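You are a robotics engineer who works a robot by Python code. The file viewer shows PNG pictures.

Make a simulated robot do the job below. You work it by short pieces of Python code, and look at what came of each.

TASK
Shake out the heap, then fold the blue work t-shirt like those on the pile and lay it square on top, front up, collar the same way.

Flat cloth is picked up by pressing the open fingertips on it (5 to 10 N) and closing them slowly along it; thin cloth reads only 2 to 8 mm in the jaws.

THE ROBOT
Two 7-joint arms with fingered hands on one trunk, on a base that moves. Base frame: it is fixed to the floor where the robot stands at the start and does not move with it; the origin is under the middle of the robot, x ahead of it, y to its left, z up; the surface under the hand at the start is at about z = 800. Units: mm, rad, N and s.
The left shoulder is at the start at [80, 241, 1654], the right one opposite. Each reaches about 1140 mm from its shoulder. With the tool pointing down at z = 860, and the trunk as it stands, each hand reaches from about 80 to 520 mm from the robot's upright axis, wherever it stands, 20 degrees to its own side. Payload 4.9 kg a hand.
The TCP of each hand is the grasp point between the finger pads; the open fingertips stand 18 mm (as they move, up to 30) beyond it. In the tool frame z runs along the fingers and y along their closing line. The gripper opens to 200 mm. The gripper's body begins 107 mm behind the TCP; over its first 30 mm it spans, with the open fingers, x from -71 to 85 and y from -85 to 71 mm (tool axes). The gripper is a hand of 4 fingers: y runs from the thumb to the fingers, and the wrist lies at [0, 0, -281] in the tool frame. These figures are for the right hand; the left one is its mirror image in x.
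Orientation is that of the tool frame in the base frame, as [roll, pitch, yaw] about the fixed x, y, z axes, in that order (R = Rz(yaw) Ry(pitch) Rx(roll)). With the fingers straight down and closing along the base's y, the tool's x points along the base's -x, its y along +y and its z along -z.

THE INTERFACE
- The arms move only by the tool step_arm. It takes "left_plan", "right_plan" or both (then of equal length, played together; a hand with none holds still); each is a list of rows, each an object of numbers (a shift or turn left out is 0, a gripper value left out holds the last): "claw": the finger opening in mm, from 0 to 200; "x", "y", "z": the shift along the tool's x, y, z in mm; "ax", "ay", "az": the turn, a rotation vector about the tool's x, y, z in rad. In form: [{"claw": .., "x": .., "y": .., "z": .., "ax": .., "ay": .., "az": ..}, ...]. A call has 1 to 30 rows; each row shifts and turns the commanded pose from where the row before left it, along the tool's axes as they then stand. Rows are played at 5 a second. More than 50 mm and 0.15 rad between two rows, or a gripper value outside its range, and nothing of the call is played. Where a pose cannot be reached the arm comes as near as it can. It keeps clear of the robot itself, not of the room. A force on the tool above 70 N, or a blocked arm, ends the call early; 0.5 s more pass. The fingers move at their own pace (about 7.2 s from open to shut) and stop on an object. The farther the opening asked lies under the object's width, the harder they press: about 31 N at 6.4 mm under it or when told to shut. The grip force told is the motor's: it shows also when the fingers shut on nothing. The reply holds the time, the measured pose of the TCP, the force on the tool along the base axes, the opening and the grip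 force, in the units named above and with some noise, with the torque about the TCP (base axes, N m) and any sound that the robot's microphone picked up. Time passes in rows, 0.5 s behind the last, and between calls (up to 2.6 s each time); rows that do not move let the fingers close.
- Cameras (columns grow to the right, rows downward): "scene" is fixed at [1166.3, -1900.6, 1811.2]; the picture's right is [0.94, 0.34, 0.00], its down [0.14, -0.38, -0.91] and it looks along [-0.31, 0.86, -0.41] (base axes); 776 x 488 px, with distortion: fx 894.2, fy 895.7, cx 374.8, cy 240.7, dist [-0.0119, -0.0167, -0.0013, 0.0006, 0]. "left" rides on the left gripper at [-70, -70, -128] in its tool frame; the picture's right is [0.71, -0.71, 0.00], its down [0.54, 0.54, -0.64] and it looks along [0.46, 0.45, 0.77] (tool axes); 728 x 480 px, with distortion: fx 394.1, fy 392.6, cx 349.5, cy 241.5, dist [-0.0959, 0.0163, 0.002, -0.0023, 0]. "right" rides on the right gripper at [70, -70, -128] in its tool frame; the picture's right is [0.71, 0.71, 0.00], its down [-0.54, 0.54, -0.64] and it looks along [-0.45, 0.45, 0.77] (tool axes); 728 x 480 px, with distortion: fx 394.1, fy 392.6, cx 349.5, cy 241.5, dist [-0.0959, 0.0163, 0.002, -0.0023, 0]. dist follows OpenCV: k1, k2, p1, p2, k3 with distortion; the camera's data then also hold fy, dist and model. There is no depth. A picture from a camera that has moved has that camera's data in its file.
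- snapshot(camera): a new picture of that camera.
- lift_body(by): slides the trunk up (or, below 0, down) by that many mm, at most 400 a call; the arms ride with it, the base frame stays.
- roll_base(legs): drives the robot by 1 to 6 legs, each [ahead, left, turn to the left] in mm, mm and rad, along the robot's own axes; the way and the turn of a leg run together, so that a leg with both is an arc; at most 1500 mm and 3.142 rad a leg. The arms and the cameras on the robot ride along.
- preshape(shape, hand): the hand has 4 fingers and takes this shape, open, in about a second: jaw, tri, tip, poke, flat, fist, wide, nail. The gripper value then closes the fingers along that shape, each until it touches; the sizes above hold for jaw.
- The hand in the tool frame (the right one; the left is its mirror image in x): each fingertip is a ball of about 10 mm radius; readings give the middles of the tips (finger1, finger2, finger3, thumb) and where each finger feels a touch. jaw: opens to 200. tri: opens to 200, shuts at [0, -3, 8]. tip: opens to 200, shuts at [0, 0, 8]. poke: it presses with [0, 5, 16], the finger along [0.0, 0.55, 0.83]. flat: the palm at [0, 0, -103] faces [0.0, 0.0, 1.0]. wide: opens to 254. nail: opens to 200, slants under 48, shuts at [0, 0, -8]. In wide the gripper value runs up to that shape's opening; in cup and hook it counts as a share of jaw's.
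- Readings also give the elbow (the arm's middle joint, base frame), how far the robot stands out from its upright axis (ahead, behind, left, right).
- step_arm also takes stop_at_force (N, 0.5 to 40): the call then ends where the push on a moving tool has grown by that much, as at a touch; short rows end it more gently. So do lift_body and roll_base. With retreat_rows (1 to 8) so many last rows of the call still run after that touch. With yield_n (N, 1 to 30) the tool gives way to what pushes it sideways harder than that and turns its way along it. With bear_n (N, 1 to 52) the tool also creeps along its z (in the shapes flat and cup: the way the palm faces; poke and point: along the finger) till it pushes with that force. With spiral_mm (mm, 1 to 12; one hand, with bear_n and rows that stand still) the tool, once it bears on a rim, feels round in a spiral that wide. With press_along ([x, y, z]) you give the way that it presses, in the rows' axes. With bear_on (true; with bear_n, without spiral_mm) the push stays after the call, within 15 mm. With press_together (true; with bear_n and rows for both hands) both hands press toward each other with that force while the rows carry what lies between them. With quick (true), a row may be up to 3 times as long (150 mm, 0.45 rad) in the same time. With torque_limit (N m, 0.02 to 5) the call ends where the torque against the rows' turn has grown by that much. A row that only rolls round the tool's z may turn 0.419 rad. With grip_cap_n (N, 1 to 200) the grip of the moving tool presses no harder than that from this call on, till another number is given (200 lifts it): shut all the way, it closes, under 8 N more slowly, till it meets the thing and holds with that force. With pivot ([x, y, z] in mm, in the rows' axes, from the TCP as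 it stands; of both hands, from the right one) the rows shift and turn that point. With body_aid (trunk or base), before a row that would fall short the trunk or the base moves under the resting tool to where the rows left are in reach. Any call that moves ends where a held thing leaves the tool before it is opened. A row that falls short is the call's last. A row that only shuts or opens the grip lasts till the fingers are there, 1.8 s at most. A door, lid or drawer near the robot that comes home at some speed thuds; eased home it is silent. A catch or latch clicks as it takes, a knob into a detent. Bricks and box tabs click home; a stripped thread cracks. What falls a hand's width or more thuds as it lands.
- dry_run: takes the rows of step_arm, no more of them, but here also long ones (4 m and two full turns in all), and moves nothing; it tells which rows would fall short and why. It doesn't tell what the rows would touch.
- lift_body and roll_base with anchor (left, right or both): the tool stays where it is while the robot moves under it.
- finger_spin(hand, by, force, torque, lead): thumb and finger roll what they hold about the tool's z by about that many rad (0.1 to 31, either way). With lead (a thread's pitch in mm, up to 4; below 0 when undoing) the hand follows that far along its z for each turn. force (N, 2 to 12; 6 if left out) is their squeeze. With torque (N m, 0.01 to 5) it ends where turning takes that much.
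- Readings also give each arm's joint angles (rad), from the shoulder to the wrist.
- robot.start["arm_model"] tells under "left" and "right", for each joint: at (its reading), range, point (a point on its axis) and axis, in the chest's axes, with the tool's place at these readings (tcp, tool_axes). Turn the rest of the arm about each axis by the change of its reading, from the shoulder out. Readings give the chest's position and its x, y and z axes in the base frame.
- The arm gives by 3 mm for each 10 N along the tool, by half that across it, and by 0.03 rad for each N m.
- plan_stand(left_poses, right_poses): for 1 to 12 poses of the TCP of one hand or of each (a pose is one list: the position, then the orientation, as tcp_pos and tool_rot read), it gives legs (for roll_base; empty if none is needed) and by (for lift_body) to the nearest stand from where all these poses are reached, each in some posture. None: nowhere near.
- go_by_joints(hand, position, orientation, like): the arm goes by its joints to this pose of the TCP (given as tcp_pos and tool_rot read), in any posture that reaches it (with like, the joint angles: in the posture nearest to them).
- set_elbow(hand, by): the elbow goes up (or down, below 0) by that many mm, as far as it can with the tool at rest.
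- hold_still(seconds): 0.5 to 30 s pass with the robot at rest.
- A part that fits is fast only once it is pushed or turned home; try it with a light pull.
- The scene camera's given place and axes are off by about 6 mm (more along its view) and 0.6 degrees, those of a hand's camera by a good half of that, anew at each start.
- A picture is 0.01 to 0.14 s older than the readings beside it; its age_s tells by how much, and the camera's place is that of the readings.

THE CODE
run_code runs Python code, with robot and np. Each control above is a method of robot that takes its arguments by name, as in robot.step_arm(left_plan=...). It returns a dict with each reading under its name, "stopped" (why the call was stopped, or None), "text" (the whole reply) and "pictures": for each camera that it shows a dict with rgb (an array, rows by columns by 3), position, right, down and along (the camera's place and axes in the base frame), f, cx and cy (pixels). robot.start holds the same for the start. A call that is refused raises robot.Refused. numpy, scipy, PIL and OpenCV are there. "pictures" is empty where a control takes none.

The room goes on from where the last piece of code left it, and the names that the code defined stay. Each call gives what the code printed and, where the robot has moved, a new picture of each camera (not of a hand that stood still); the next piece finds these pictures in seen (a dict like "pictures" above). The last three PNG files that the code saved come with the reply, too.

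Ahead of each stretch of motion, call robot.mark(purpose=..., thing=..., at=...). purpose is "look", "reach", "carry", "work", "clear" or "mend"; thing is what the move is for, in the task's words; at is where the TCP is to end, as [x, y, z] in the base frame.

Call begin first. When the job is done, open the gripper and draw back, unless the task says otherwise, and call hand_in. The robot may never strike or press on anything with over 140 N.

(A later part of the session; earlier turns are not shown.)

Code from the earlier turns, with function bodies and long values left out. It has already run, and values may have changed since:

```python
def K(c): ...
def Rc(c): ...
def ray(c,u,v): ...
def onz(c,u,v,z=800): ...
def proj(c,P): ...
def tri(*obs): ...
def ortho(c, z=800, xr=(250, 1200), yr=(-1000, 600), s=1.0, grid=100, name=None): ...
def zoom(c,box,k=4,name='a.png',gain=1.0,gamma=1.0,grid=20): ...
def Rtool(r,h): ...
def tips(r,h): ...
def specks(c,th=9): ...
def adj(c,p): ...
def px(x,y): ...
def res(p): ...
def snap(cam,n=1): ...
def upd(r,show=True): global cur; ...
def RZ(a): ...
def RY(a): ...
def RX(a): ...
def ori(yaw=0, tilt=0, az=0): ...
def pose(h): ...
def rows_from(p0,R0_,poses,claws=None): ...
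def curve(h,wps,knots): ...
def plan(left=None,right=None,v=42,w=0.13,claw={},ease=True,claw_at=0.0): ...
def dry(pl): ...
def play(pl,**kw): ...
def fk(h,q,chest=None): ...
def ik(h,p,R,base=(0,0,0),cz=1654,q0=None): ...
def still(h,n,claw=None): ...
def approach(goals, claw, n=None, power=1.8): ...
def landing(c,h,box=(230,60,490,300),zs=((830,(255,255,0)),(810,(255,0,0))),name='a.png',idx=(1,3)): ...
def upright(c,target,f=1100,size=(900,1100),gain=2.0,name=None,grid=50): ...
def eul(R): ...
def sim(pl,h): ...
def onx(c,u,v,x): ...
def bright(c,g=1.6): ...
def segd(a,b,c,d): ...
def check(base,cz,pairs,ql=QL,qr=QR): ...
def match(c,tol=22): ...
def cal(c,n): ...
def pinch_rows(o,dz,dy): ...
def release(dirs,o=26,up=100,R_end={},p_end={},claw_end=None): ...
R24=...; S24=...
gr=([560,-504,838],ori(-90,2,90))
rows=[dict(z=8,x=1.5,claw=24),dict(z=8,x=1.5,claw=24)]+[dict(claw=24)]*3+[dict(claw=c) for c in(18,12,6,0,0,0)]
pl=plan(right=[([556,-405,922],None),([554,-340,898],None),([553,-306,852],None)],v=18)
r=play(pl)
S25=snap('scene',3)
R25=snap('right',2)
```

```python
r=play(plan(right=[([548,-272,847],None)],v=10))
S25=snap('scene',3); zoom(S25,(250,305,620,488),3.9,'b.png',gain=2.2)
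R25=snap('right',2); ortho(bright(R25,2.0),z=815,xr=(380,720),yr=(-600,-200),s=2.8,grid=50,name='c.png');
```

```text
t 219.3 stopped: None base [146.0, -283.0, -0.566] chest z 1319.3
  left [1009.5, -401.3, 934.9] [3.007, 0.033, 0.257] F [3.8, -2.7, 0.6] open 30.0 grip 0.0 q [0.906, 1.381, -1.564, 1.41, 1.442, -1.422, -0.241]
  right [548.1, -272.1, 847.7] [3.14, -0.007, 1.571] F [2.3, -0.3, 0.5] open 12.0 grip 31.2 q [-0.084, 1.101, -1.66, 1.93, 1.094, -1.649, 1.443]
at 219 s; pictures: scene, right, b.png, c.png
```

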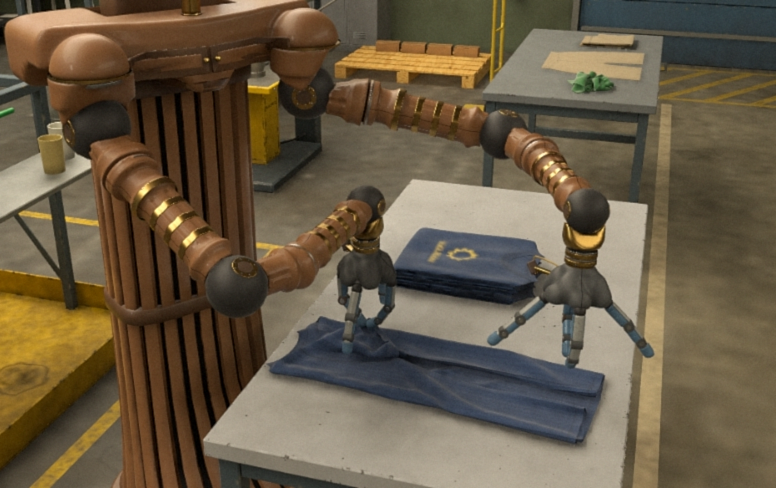

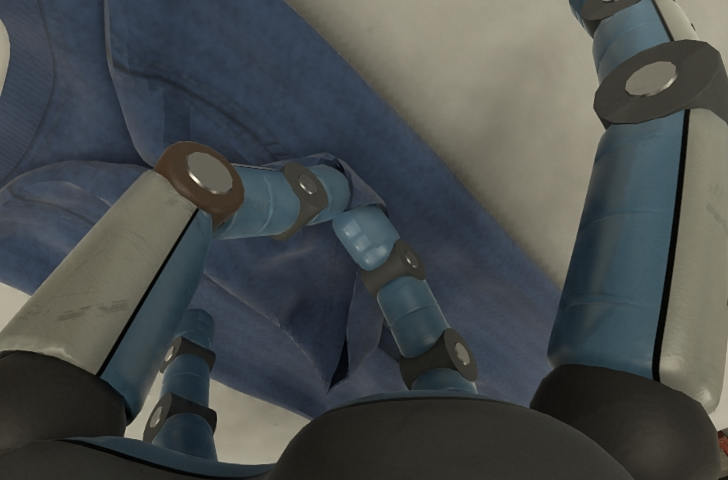

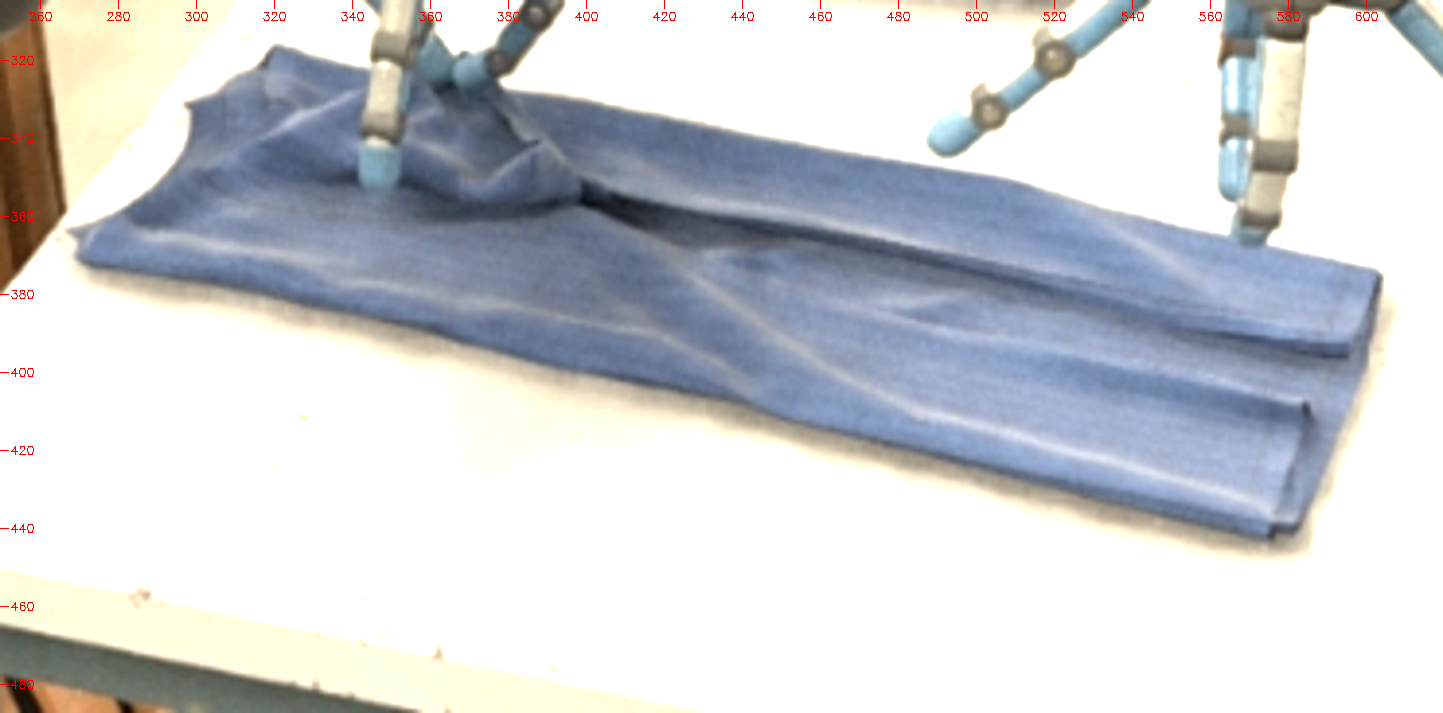

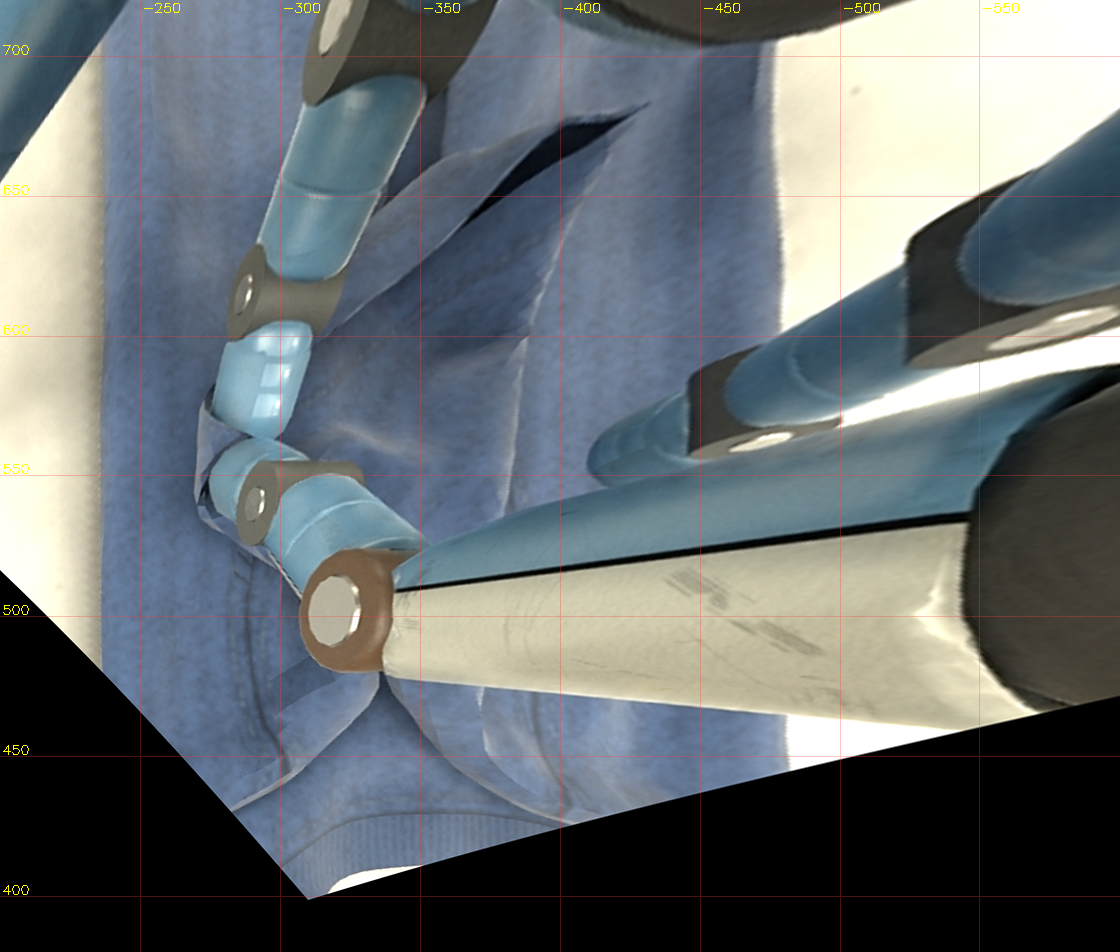

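```python
robot.mark(purpose="mend",thing="blue work t-shirt (pleat in the right sleeve, fold too far in)",at=[552,-485,975])
pl=plan(right=[([550,-330,905],None),([552,-410,955],None),([552,-480,972],None)],v=20); d=dry(pl)
r=play(pl)
S26=snap('scene',3); zoom(S26,(250,255,620,468),3.9,'b.png',gain=2.2)
R26=snap('right',2); ortho(bright(R26,2.0),z=808,xr=(360,860),yr=(-620,-200),s=2.0,grid=50,name='c.png');
```

```text
15 rows: every row is in reach
right fingertips at the last pose, as now bent (base frame): [[552.0, -365.0, 967.0], [561.0, -480.0, 968.0], [552.0, -596.0, 965.0], [543.0, -480.0, 968.0]]
t 222.9 stopped: None base [146.0, -283.0, -0.566] chest z 1319.1
  left [1009.6, -401.0, 934.8] [3.007, 0.035, 0.258] F [2.8, -3.6, -0.6] open 30.0 grip 0.0 q [0.908, 1.381, -1.564, 1.41, 1.443, -1.421, -0.243]
  right [552.0, -480.0, 971.8] [3.14, -0.009, 1.571] F [1.3, 0.4, 0.5] open 12.0 grip 30.5 q [0.37, 1.307, -1.574, 2.187, 1.349, -1.71, 1.23]
at 224 s; pictures: scene, right, b.png, c.png
```

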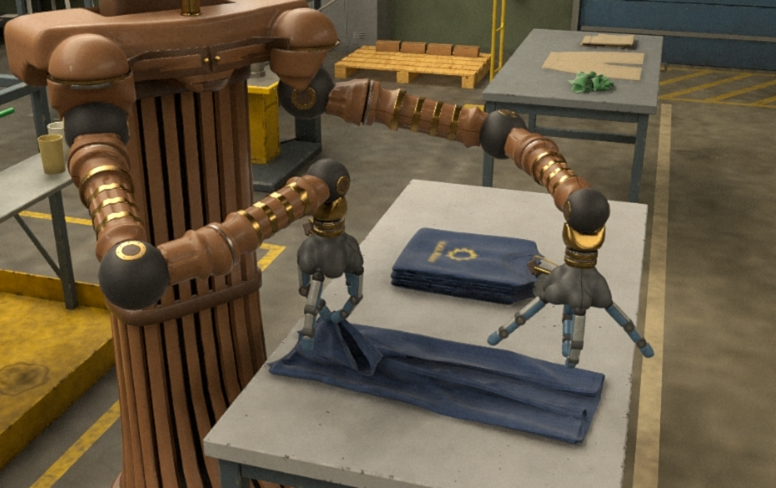

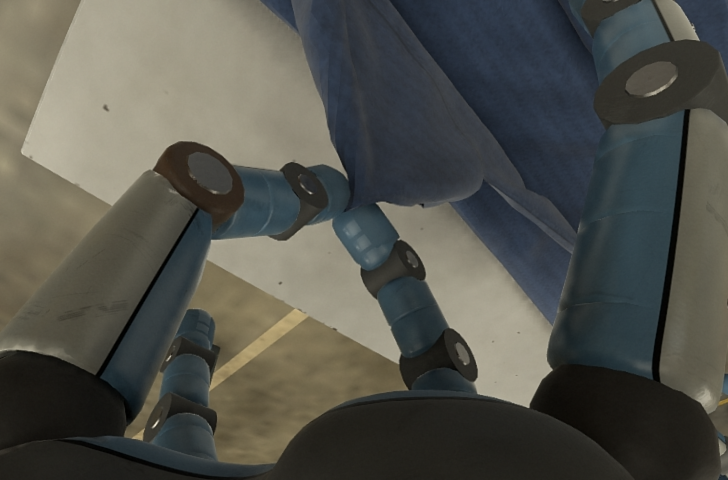

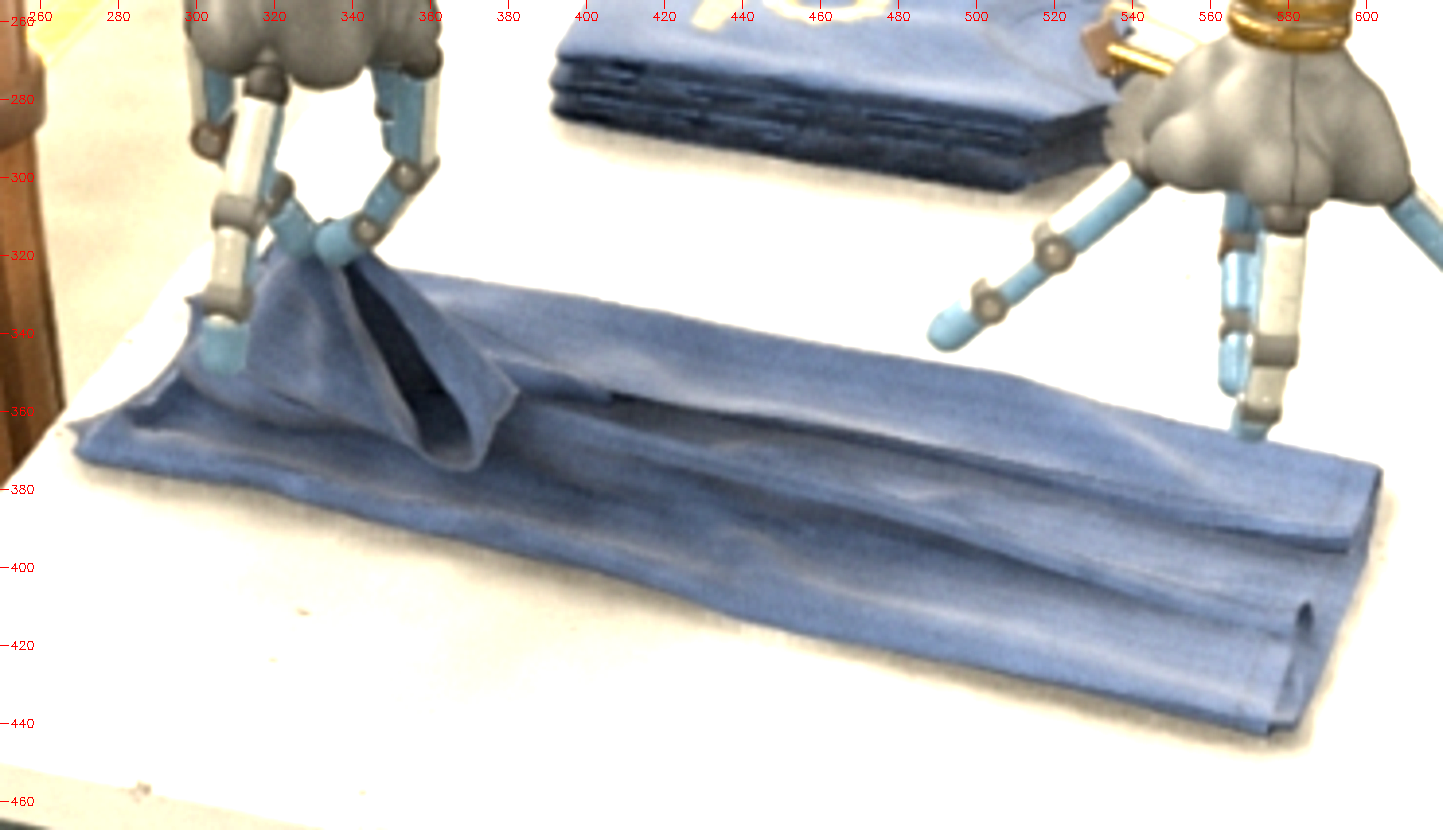

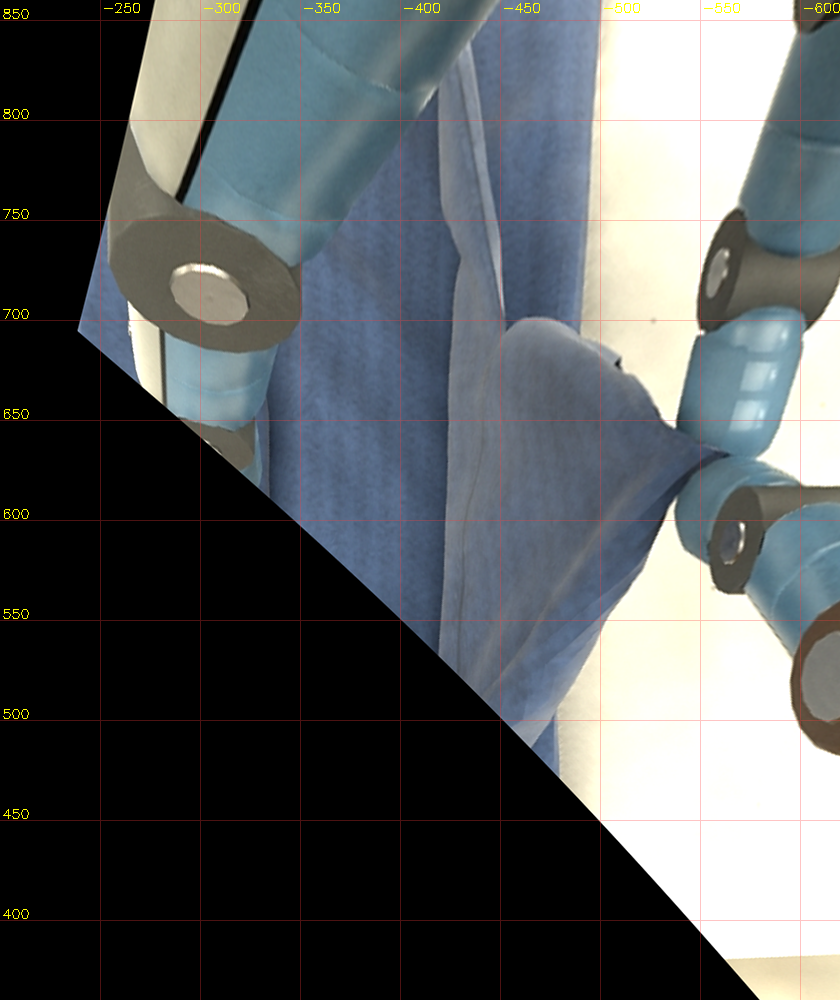

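```python
pl=plan(right=[([552,-530,995],None),([552,-575,984],None)],v=16); d=dry(pl)
r=play(pl)
S26=snap('scene',3); zoom(S26,(250,255,620,468),3.9,'b.png',gain=2.2)
ortho(bright(S26,1.8),z=806,xr=(340,1140),yr=(-640,-120),s=1.4,grid=50,name='a.png');
```

```text
9 rows: every row is in reach
right fingertips at the last pose, as now bent (base frame): [[552.0, -460.0, 979.0], [561.0, -575.0, 980.0], [551.0, -691.0, 977.0], [543.0, -575.0, 980.0]]
t 225.9 stopped: None base [146.0, -283.0, -0.566] chest z 1319.2
  left [1009.6, -401.1, 934.8] [3.007, 0.035, 0.257] F [2.9, -3.6, -0.5] open 30.0 grip 0.1 q [0.908, 1.379, -1.564, 1.41, 1.443, -1.421, -0.243]
  right [552.1, -574.8, 983.4] [-3.142, -0.009, 1.571] F [-0.3, 0.8, 0.7] open 12.0 grip 30.7 q [0.569, 1.332, -1.56, 2.19, 1.381, -1.709, 1.035]
at 226 s; pictures: scene, right, b.png, a.png
```

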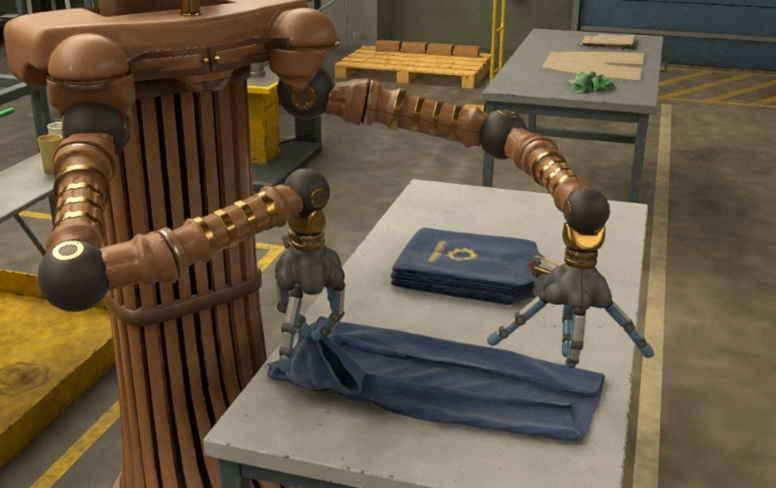

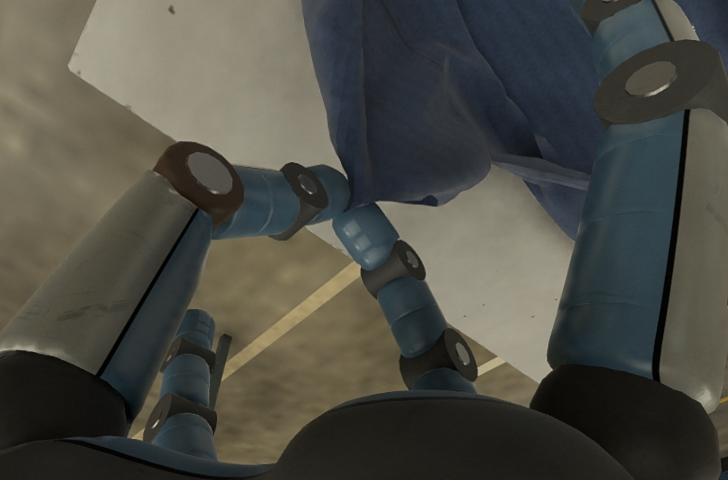

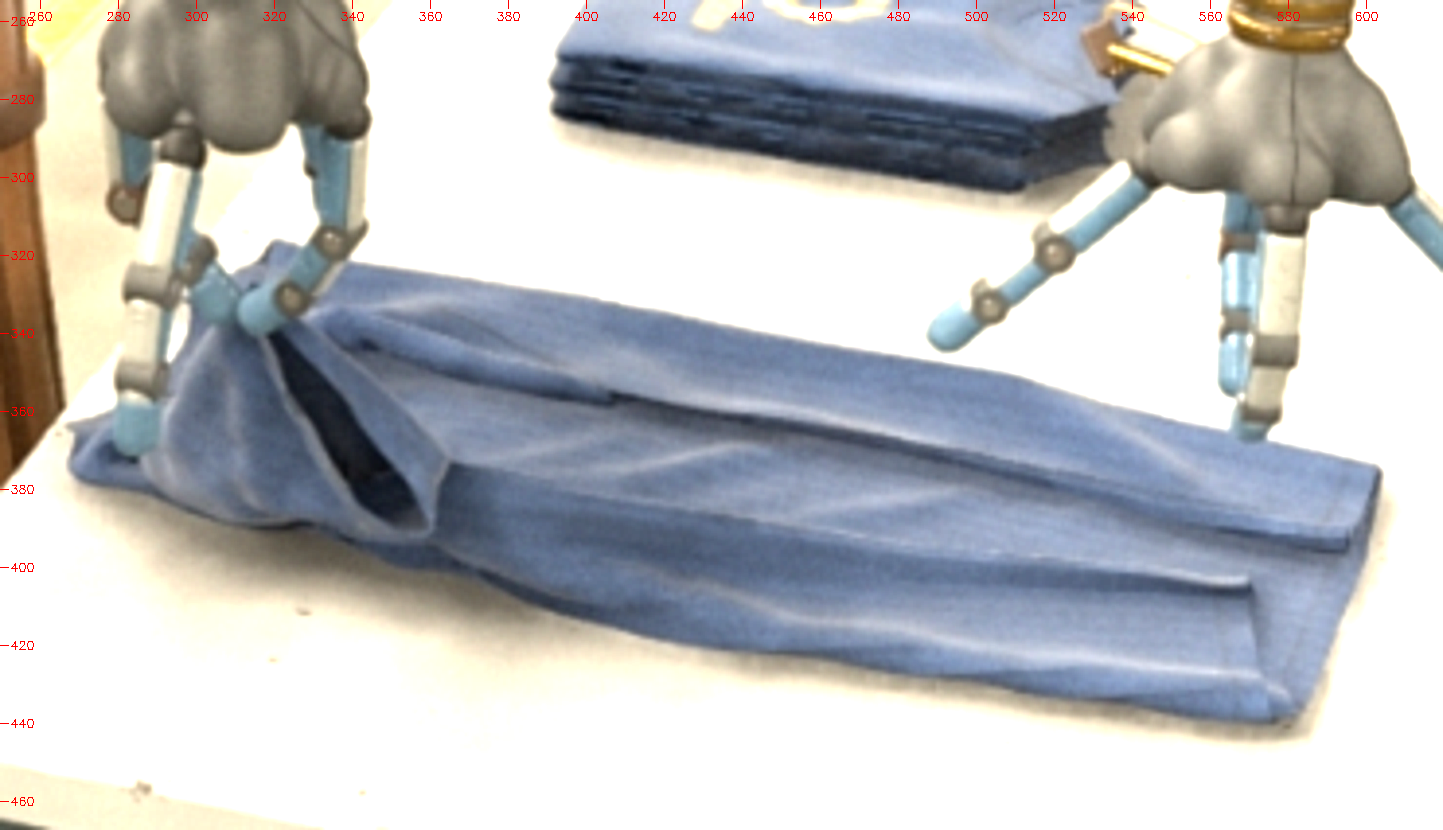

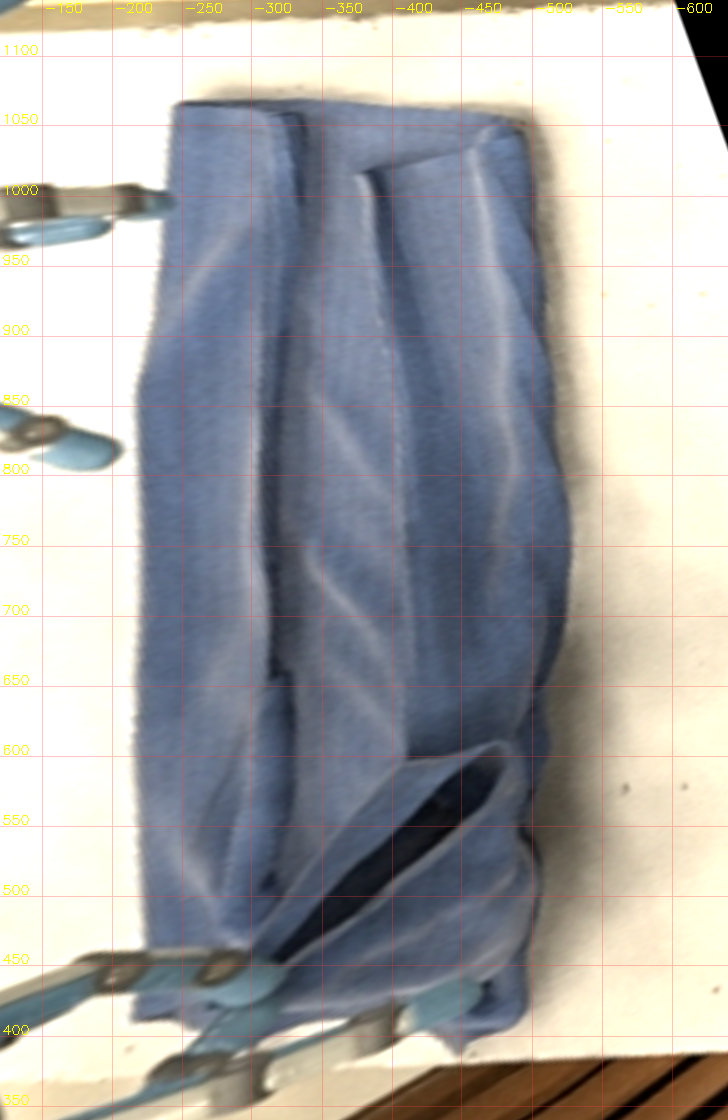

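```python
pl=plan(right=[([560,-500,985],None),([570,-415,955],None),([576,-355,890],None)],v=20); d=dry(pl)
r=play(pl)
S26=snap('scene',3); zoom(S26,(250,275,620,488),3.9,'b.png',gain=2.2)
ortho(bright(S26,1.8),z=806,xr=(340,1140),yr=(-640,-120),s=1.4,grid=50,name='a.png');
```

```text
15 rows: every row is in reach
right fingertips at the last pose, as now bent (base frame): [[576.0, -240.0, 885.0], [585.0, -355.0, 886.0], [576.0, -471.0, 883.0], [567.0, -355.0, 886.0]]
t 229.8 stopped: None base [146.0, -283.0, -0.566] chest z 1319.2
  left [1009.5, -401.3, 935.0] [3.007, 0.033, 0.256] F [2.8, -3.7, -0.6] open 30.0 grip 0.1 q [0.906, 1.381, -1.564, 1.41, 1.442, -1.422, -0.241]
  right [575.8, -355.2, 890.2] [3.14, -0.007, 1.571] F [-0.7, 1.2, 1.7] open 12.0 grip 31.3 q [0.082, 1.22, -1.663, 1.997, 1.208, -1.625, 1.347]
at 230 s; pictures: scene, right, b.png, a.png
```

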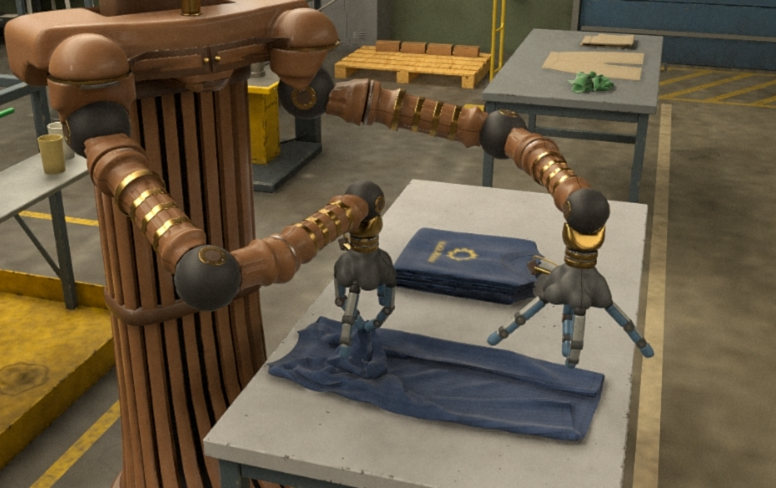

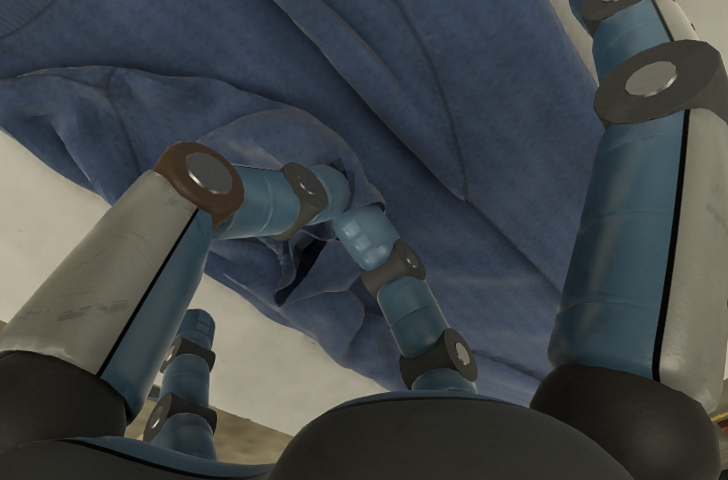

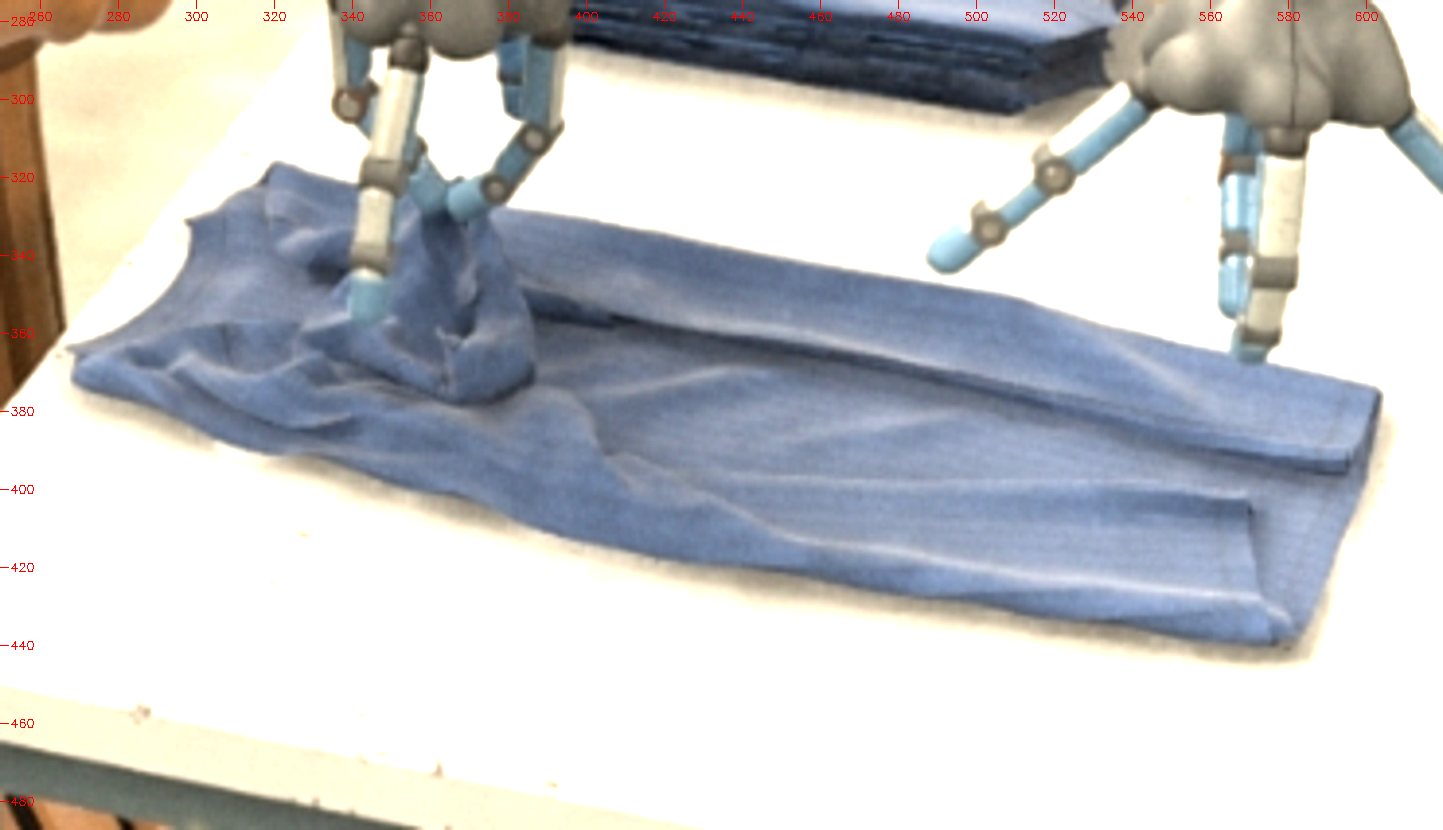

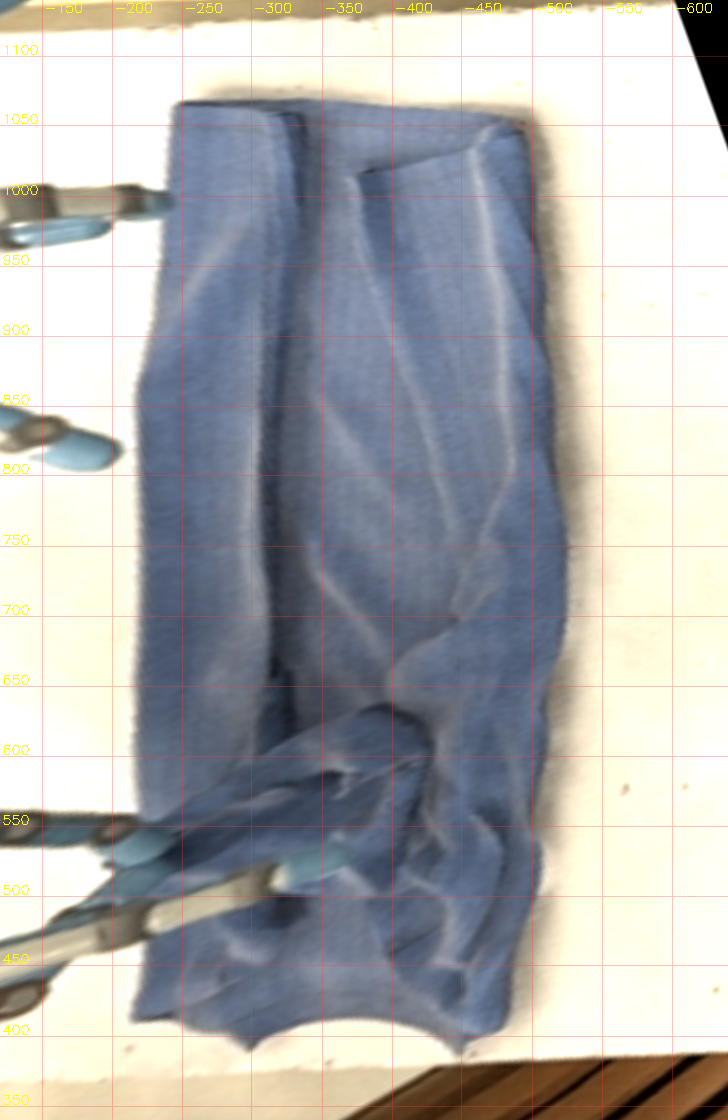

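```python
robot.mark(purpose="work",thing="blue work t-shirt (lay the right sleeve across the back)",at=[565,-298,852])
r=play(plan(right=[([572,-320,870],None),([566,-298,856],None)],v=12))
S26=snap('scene',3); zoom(S26,(250,275,620,488),3.9,'b.png',gain=2.2)
ortho(bright(S26,1.8),z=806,xr=(340,1140),yr=(-640,-120),s=1.4,grid=50,name='a.png')
R26=snap('right',2); ortho(bright(R26,2.0),z=812,xr=(380,900),yr=(-600,-200),s=2.0,grid=50,name='c.png');
```

```text
t 231.7 stopped: None base [146.0, -283.0, -0.566] chest z 1319.0
  left [1009.6, -401.1, 935.0] [3.007, 0.033, 0.256] F [2.7, -2.8, -0.4] open 30.0 grip 0.0 q [0.906, 1.381, -1.564, 1.41, 1.442, -1.422, -0.241]
  right [566.4, -298.2, 855.9] [3.14, -0.007, 1.571] F [0.9, -1.3, 1.5] open 12.0 grip 31.1 q [-0.038, 1.173, -1.688, 1.927, 1.154, -1.597, 1.412]
at 232 s; pictures: scene, right, b.png, a.png, c.png
```

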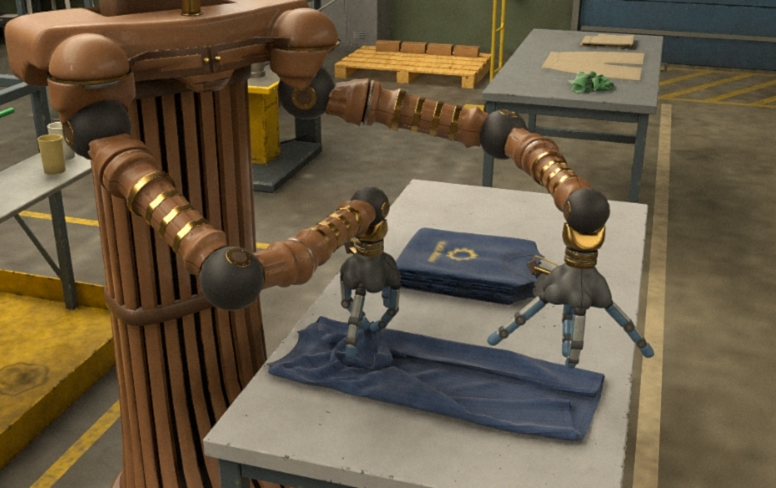

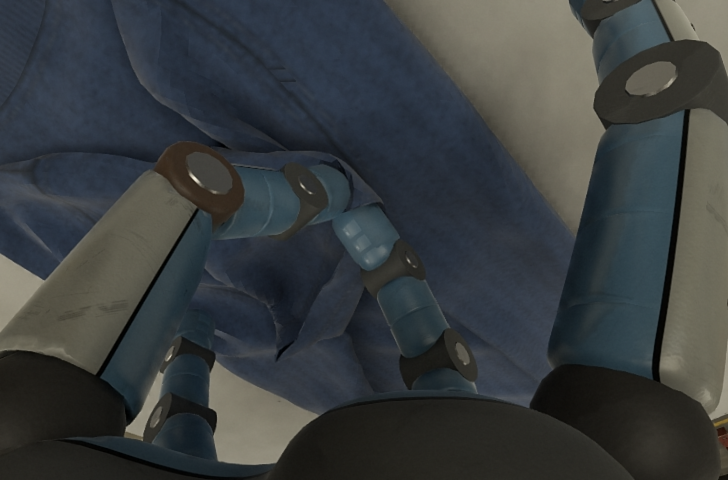

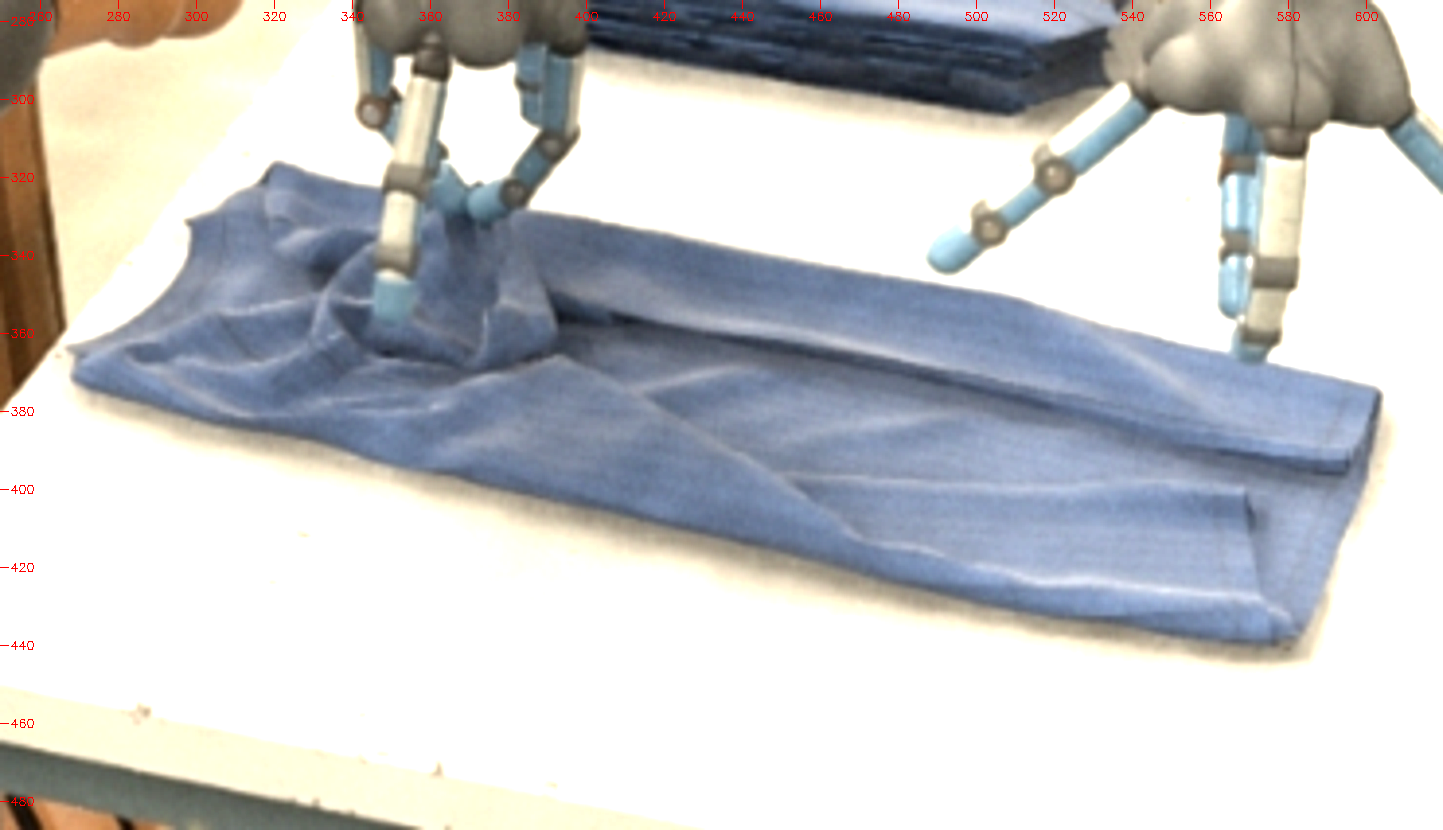

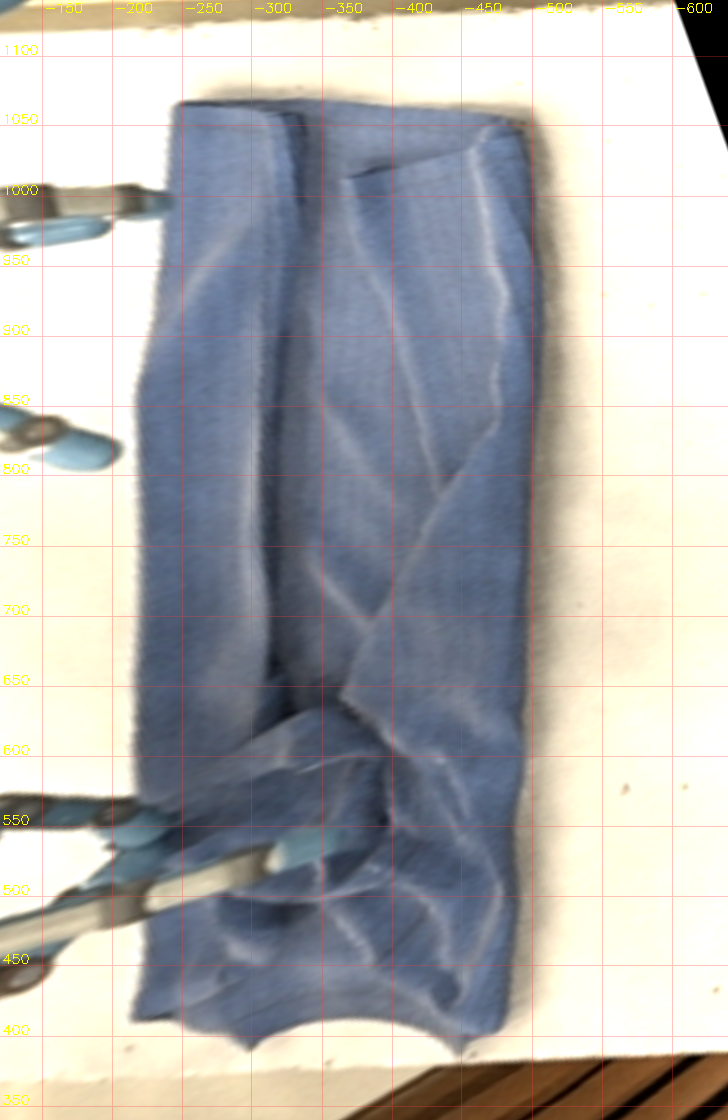

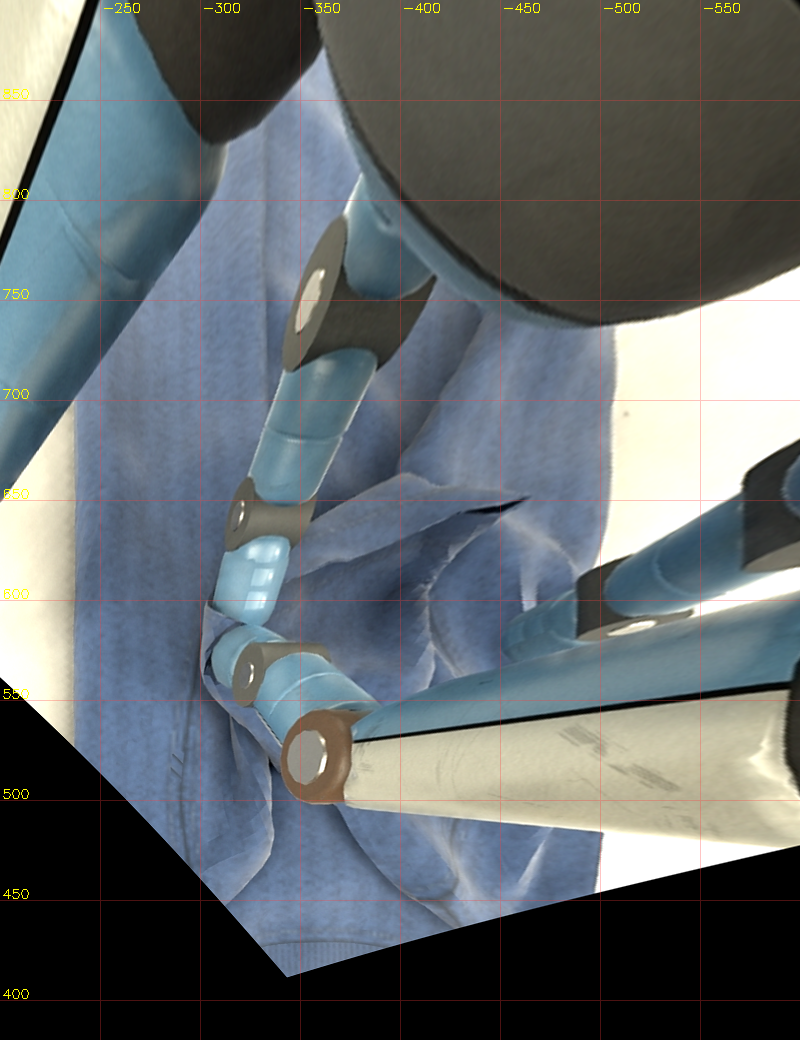

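```python
robot.mark(purpose="clear",thing="blue work t-shirt (let go of the sleeve)",at=[600,-400,960])
pl=release({'right':[0,8,0]},R_end={'right':ori(-80)},p_end={'right':[600,-370,965]},claw_end=36); d=dry(pl)
r=play(pl)
S27=snap('scene',3); zoom(S27,(250,275,620,488),3.9,'b.png',gain=2.2)
ortho(bright(S27,1.8),z=808,xr=(340,1140),yr=(-640,-120),s=1.4,grid=50,name='a.png');
```

```text
10 rows: every row is in reach
right fingertips at the last pose, as now bent (base frame): [[580.0, -257.0, 959.0], [609.0, -368.0, 961.0], [620.0, -484.0, 959.0], [591.0, -372.0, 961.0]]
t 234.7 stopped: None base [146.0, -283.0, -0.566] chest z 1318.4
  left [1009.6, -401.0, 934.9] [3.007, 0.033, 0.256] F [3.1, -2.0, -0.1] open 30.0 grip 0.0 q [0.906, 1.381, -1.562, 1.412, 1.443, -1.422, -0.241]
  right [599.8, -370.4, 965.1] [3.14, 0.0, 1.745] F [-0.4, 0.0, -0.5] open 35.5 grip 0.0 q [0.08, 1.321, -1.552, 1.99, 1.342, -1.688, 1.148]
at 235 s; pictures: scene, right, b.png, a.png
```

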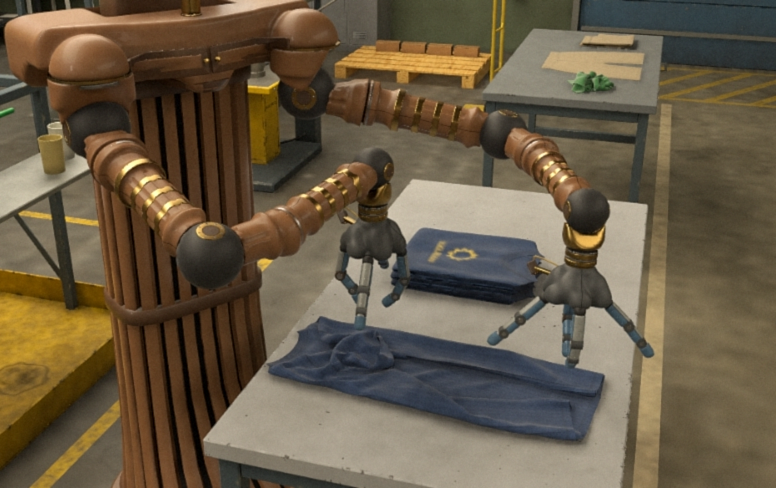

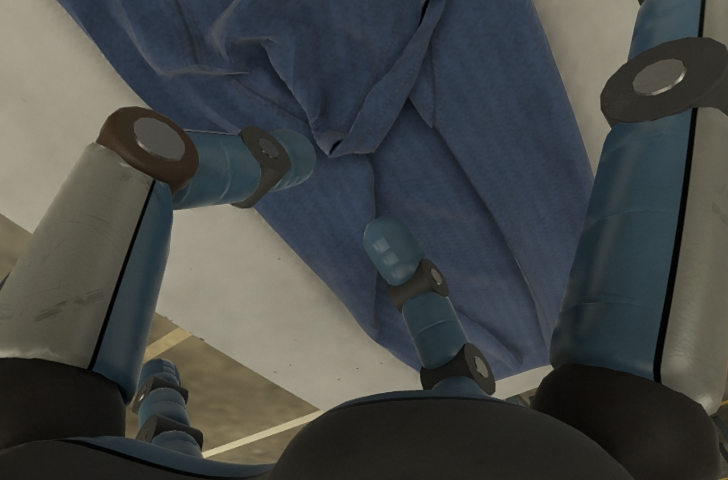

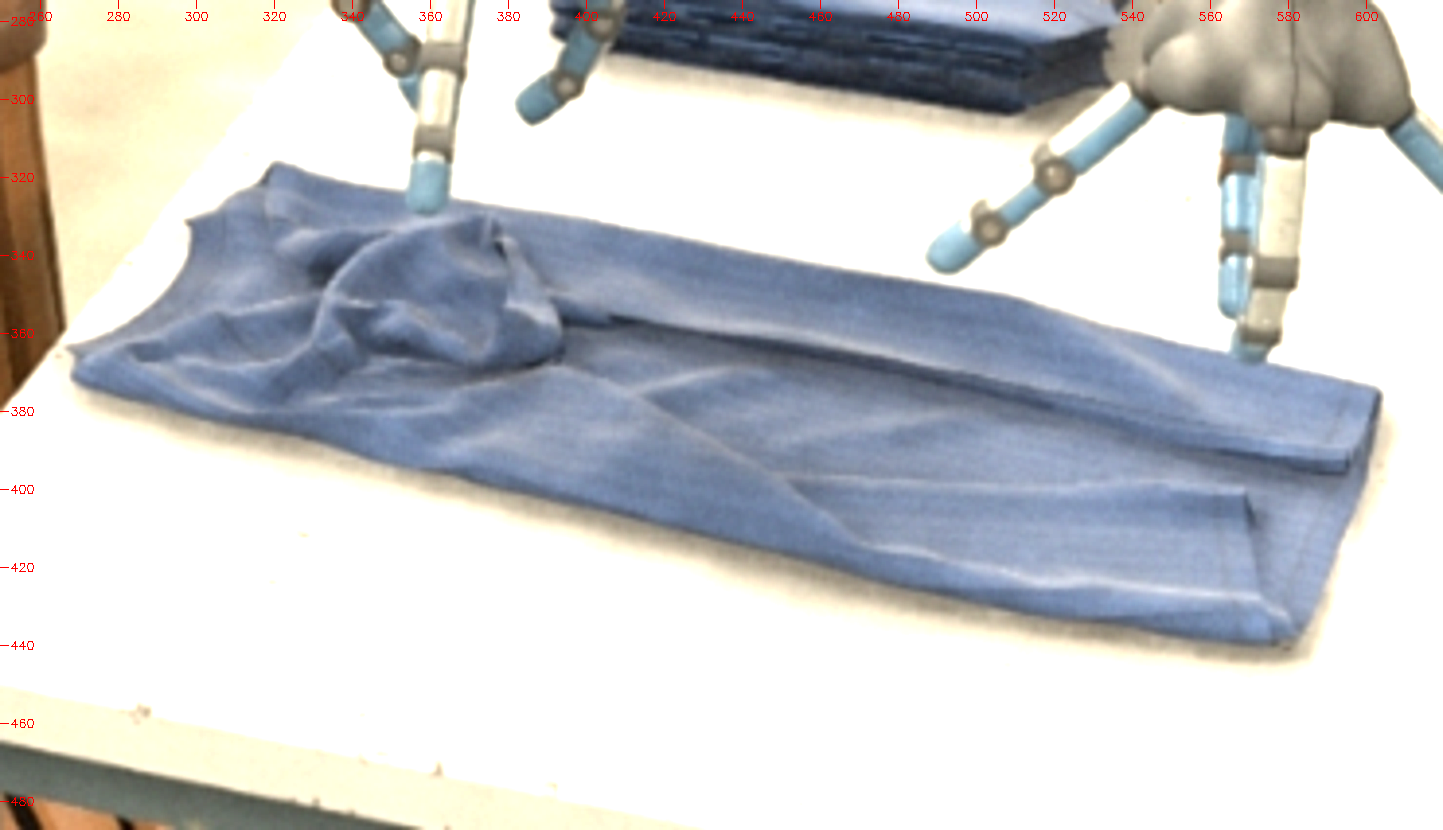

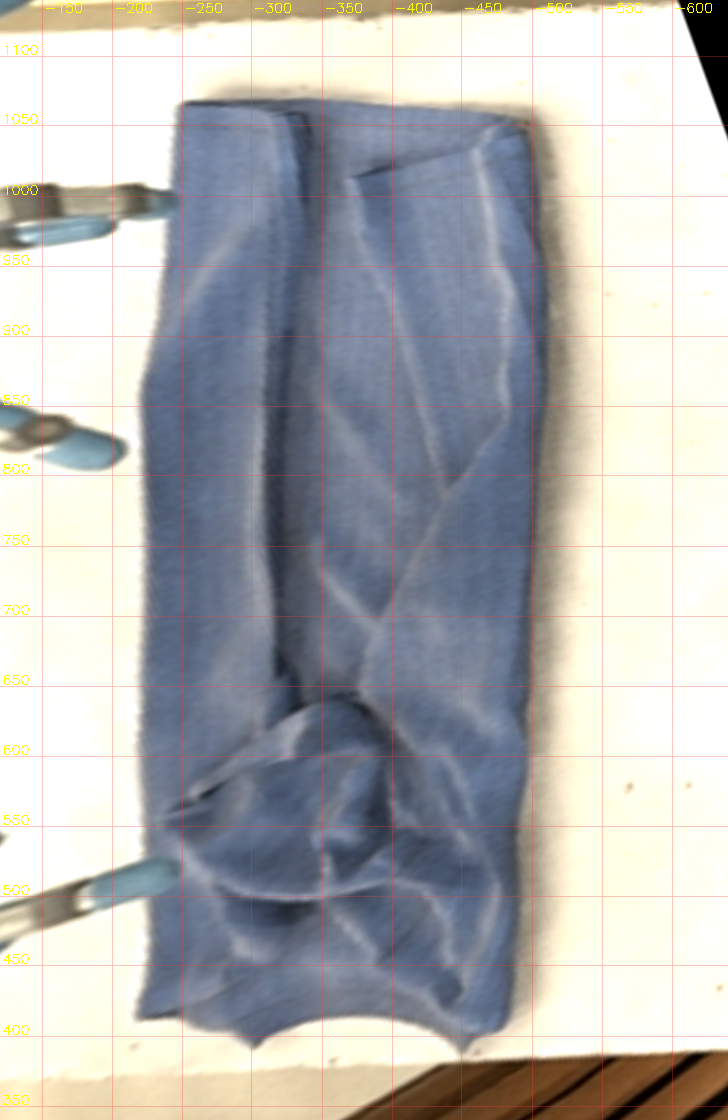

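```python
R27=snap('right',3); S27=snap('scene',6)
zoom(R27,(130,0,500,230),3.8,'a.png',gain=2.4)
zoom(S27,(270,310,420,400),9,'b.png',gain=2.4,grid=10)
for n,a,b_ in(('cuff end',(330,155),(372,368)),('cuff2',(375,152),(393,362)),('pleat',(270,40),(345,353))):
    print(n,tri((R27,*a),(S27,*b_)))
```

```text
cuff end (array([ 622.3, -411.6,  826.9]), [9.2, 9.2])
cuff2 (array([ 648.4, -379.2,  826. ]), [0.7, 0.7])
pleat (array([ 542.7, -388.4,  830.9]), [0.6, 0.6])
at 235 s; pictures: a.png, b.png
```

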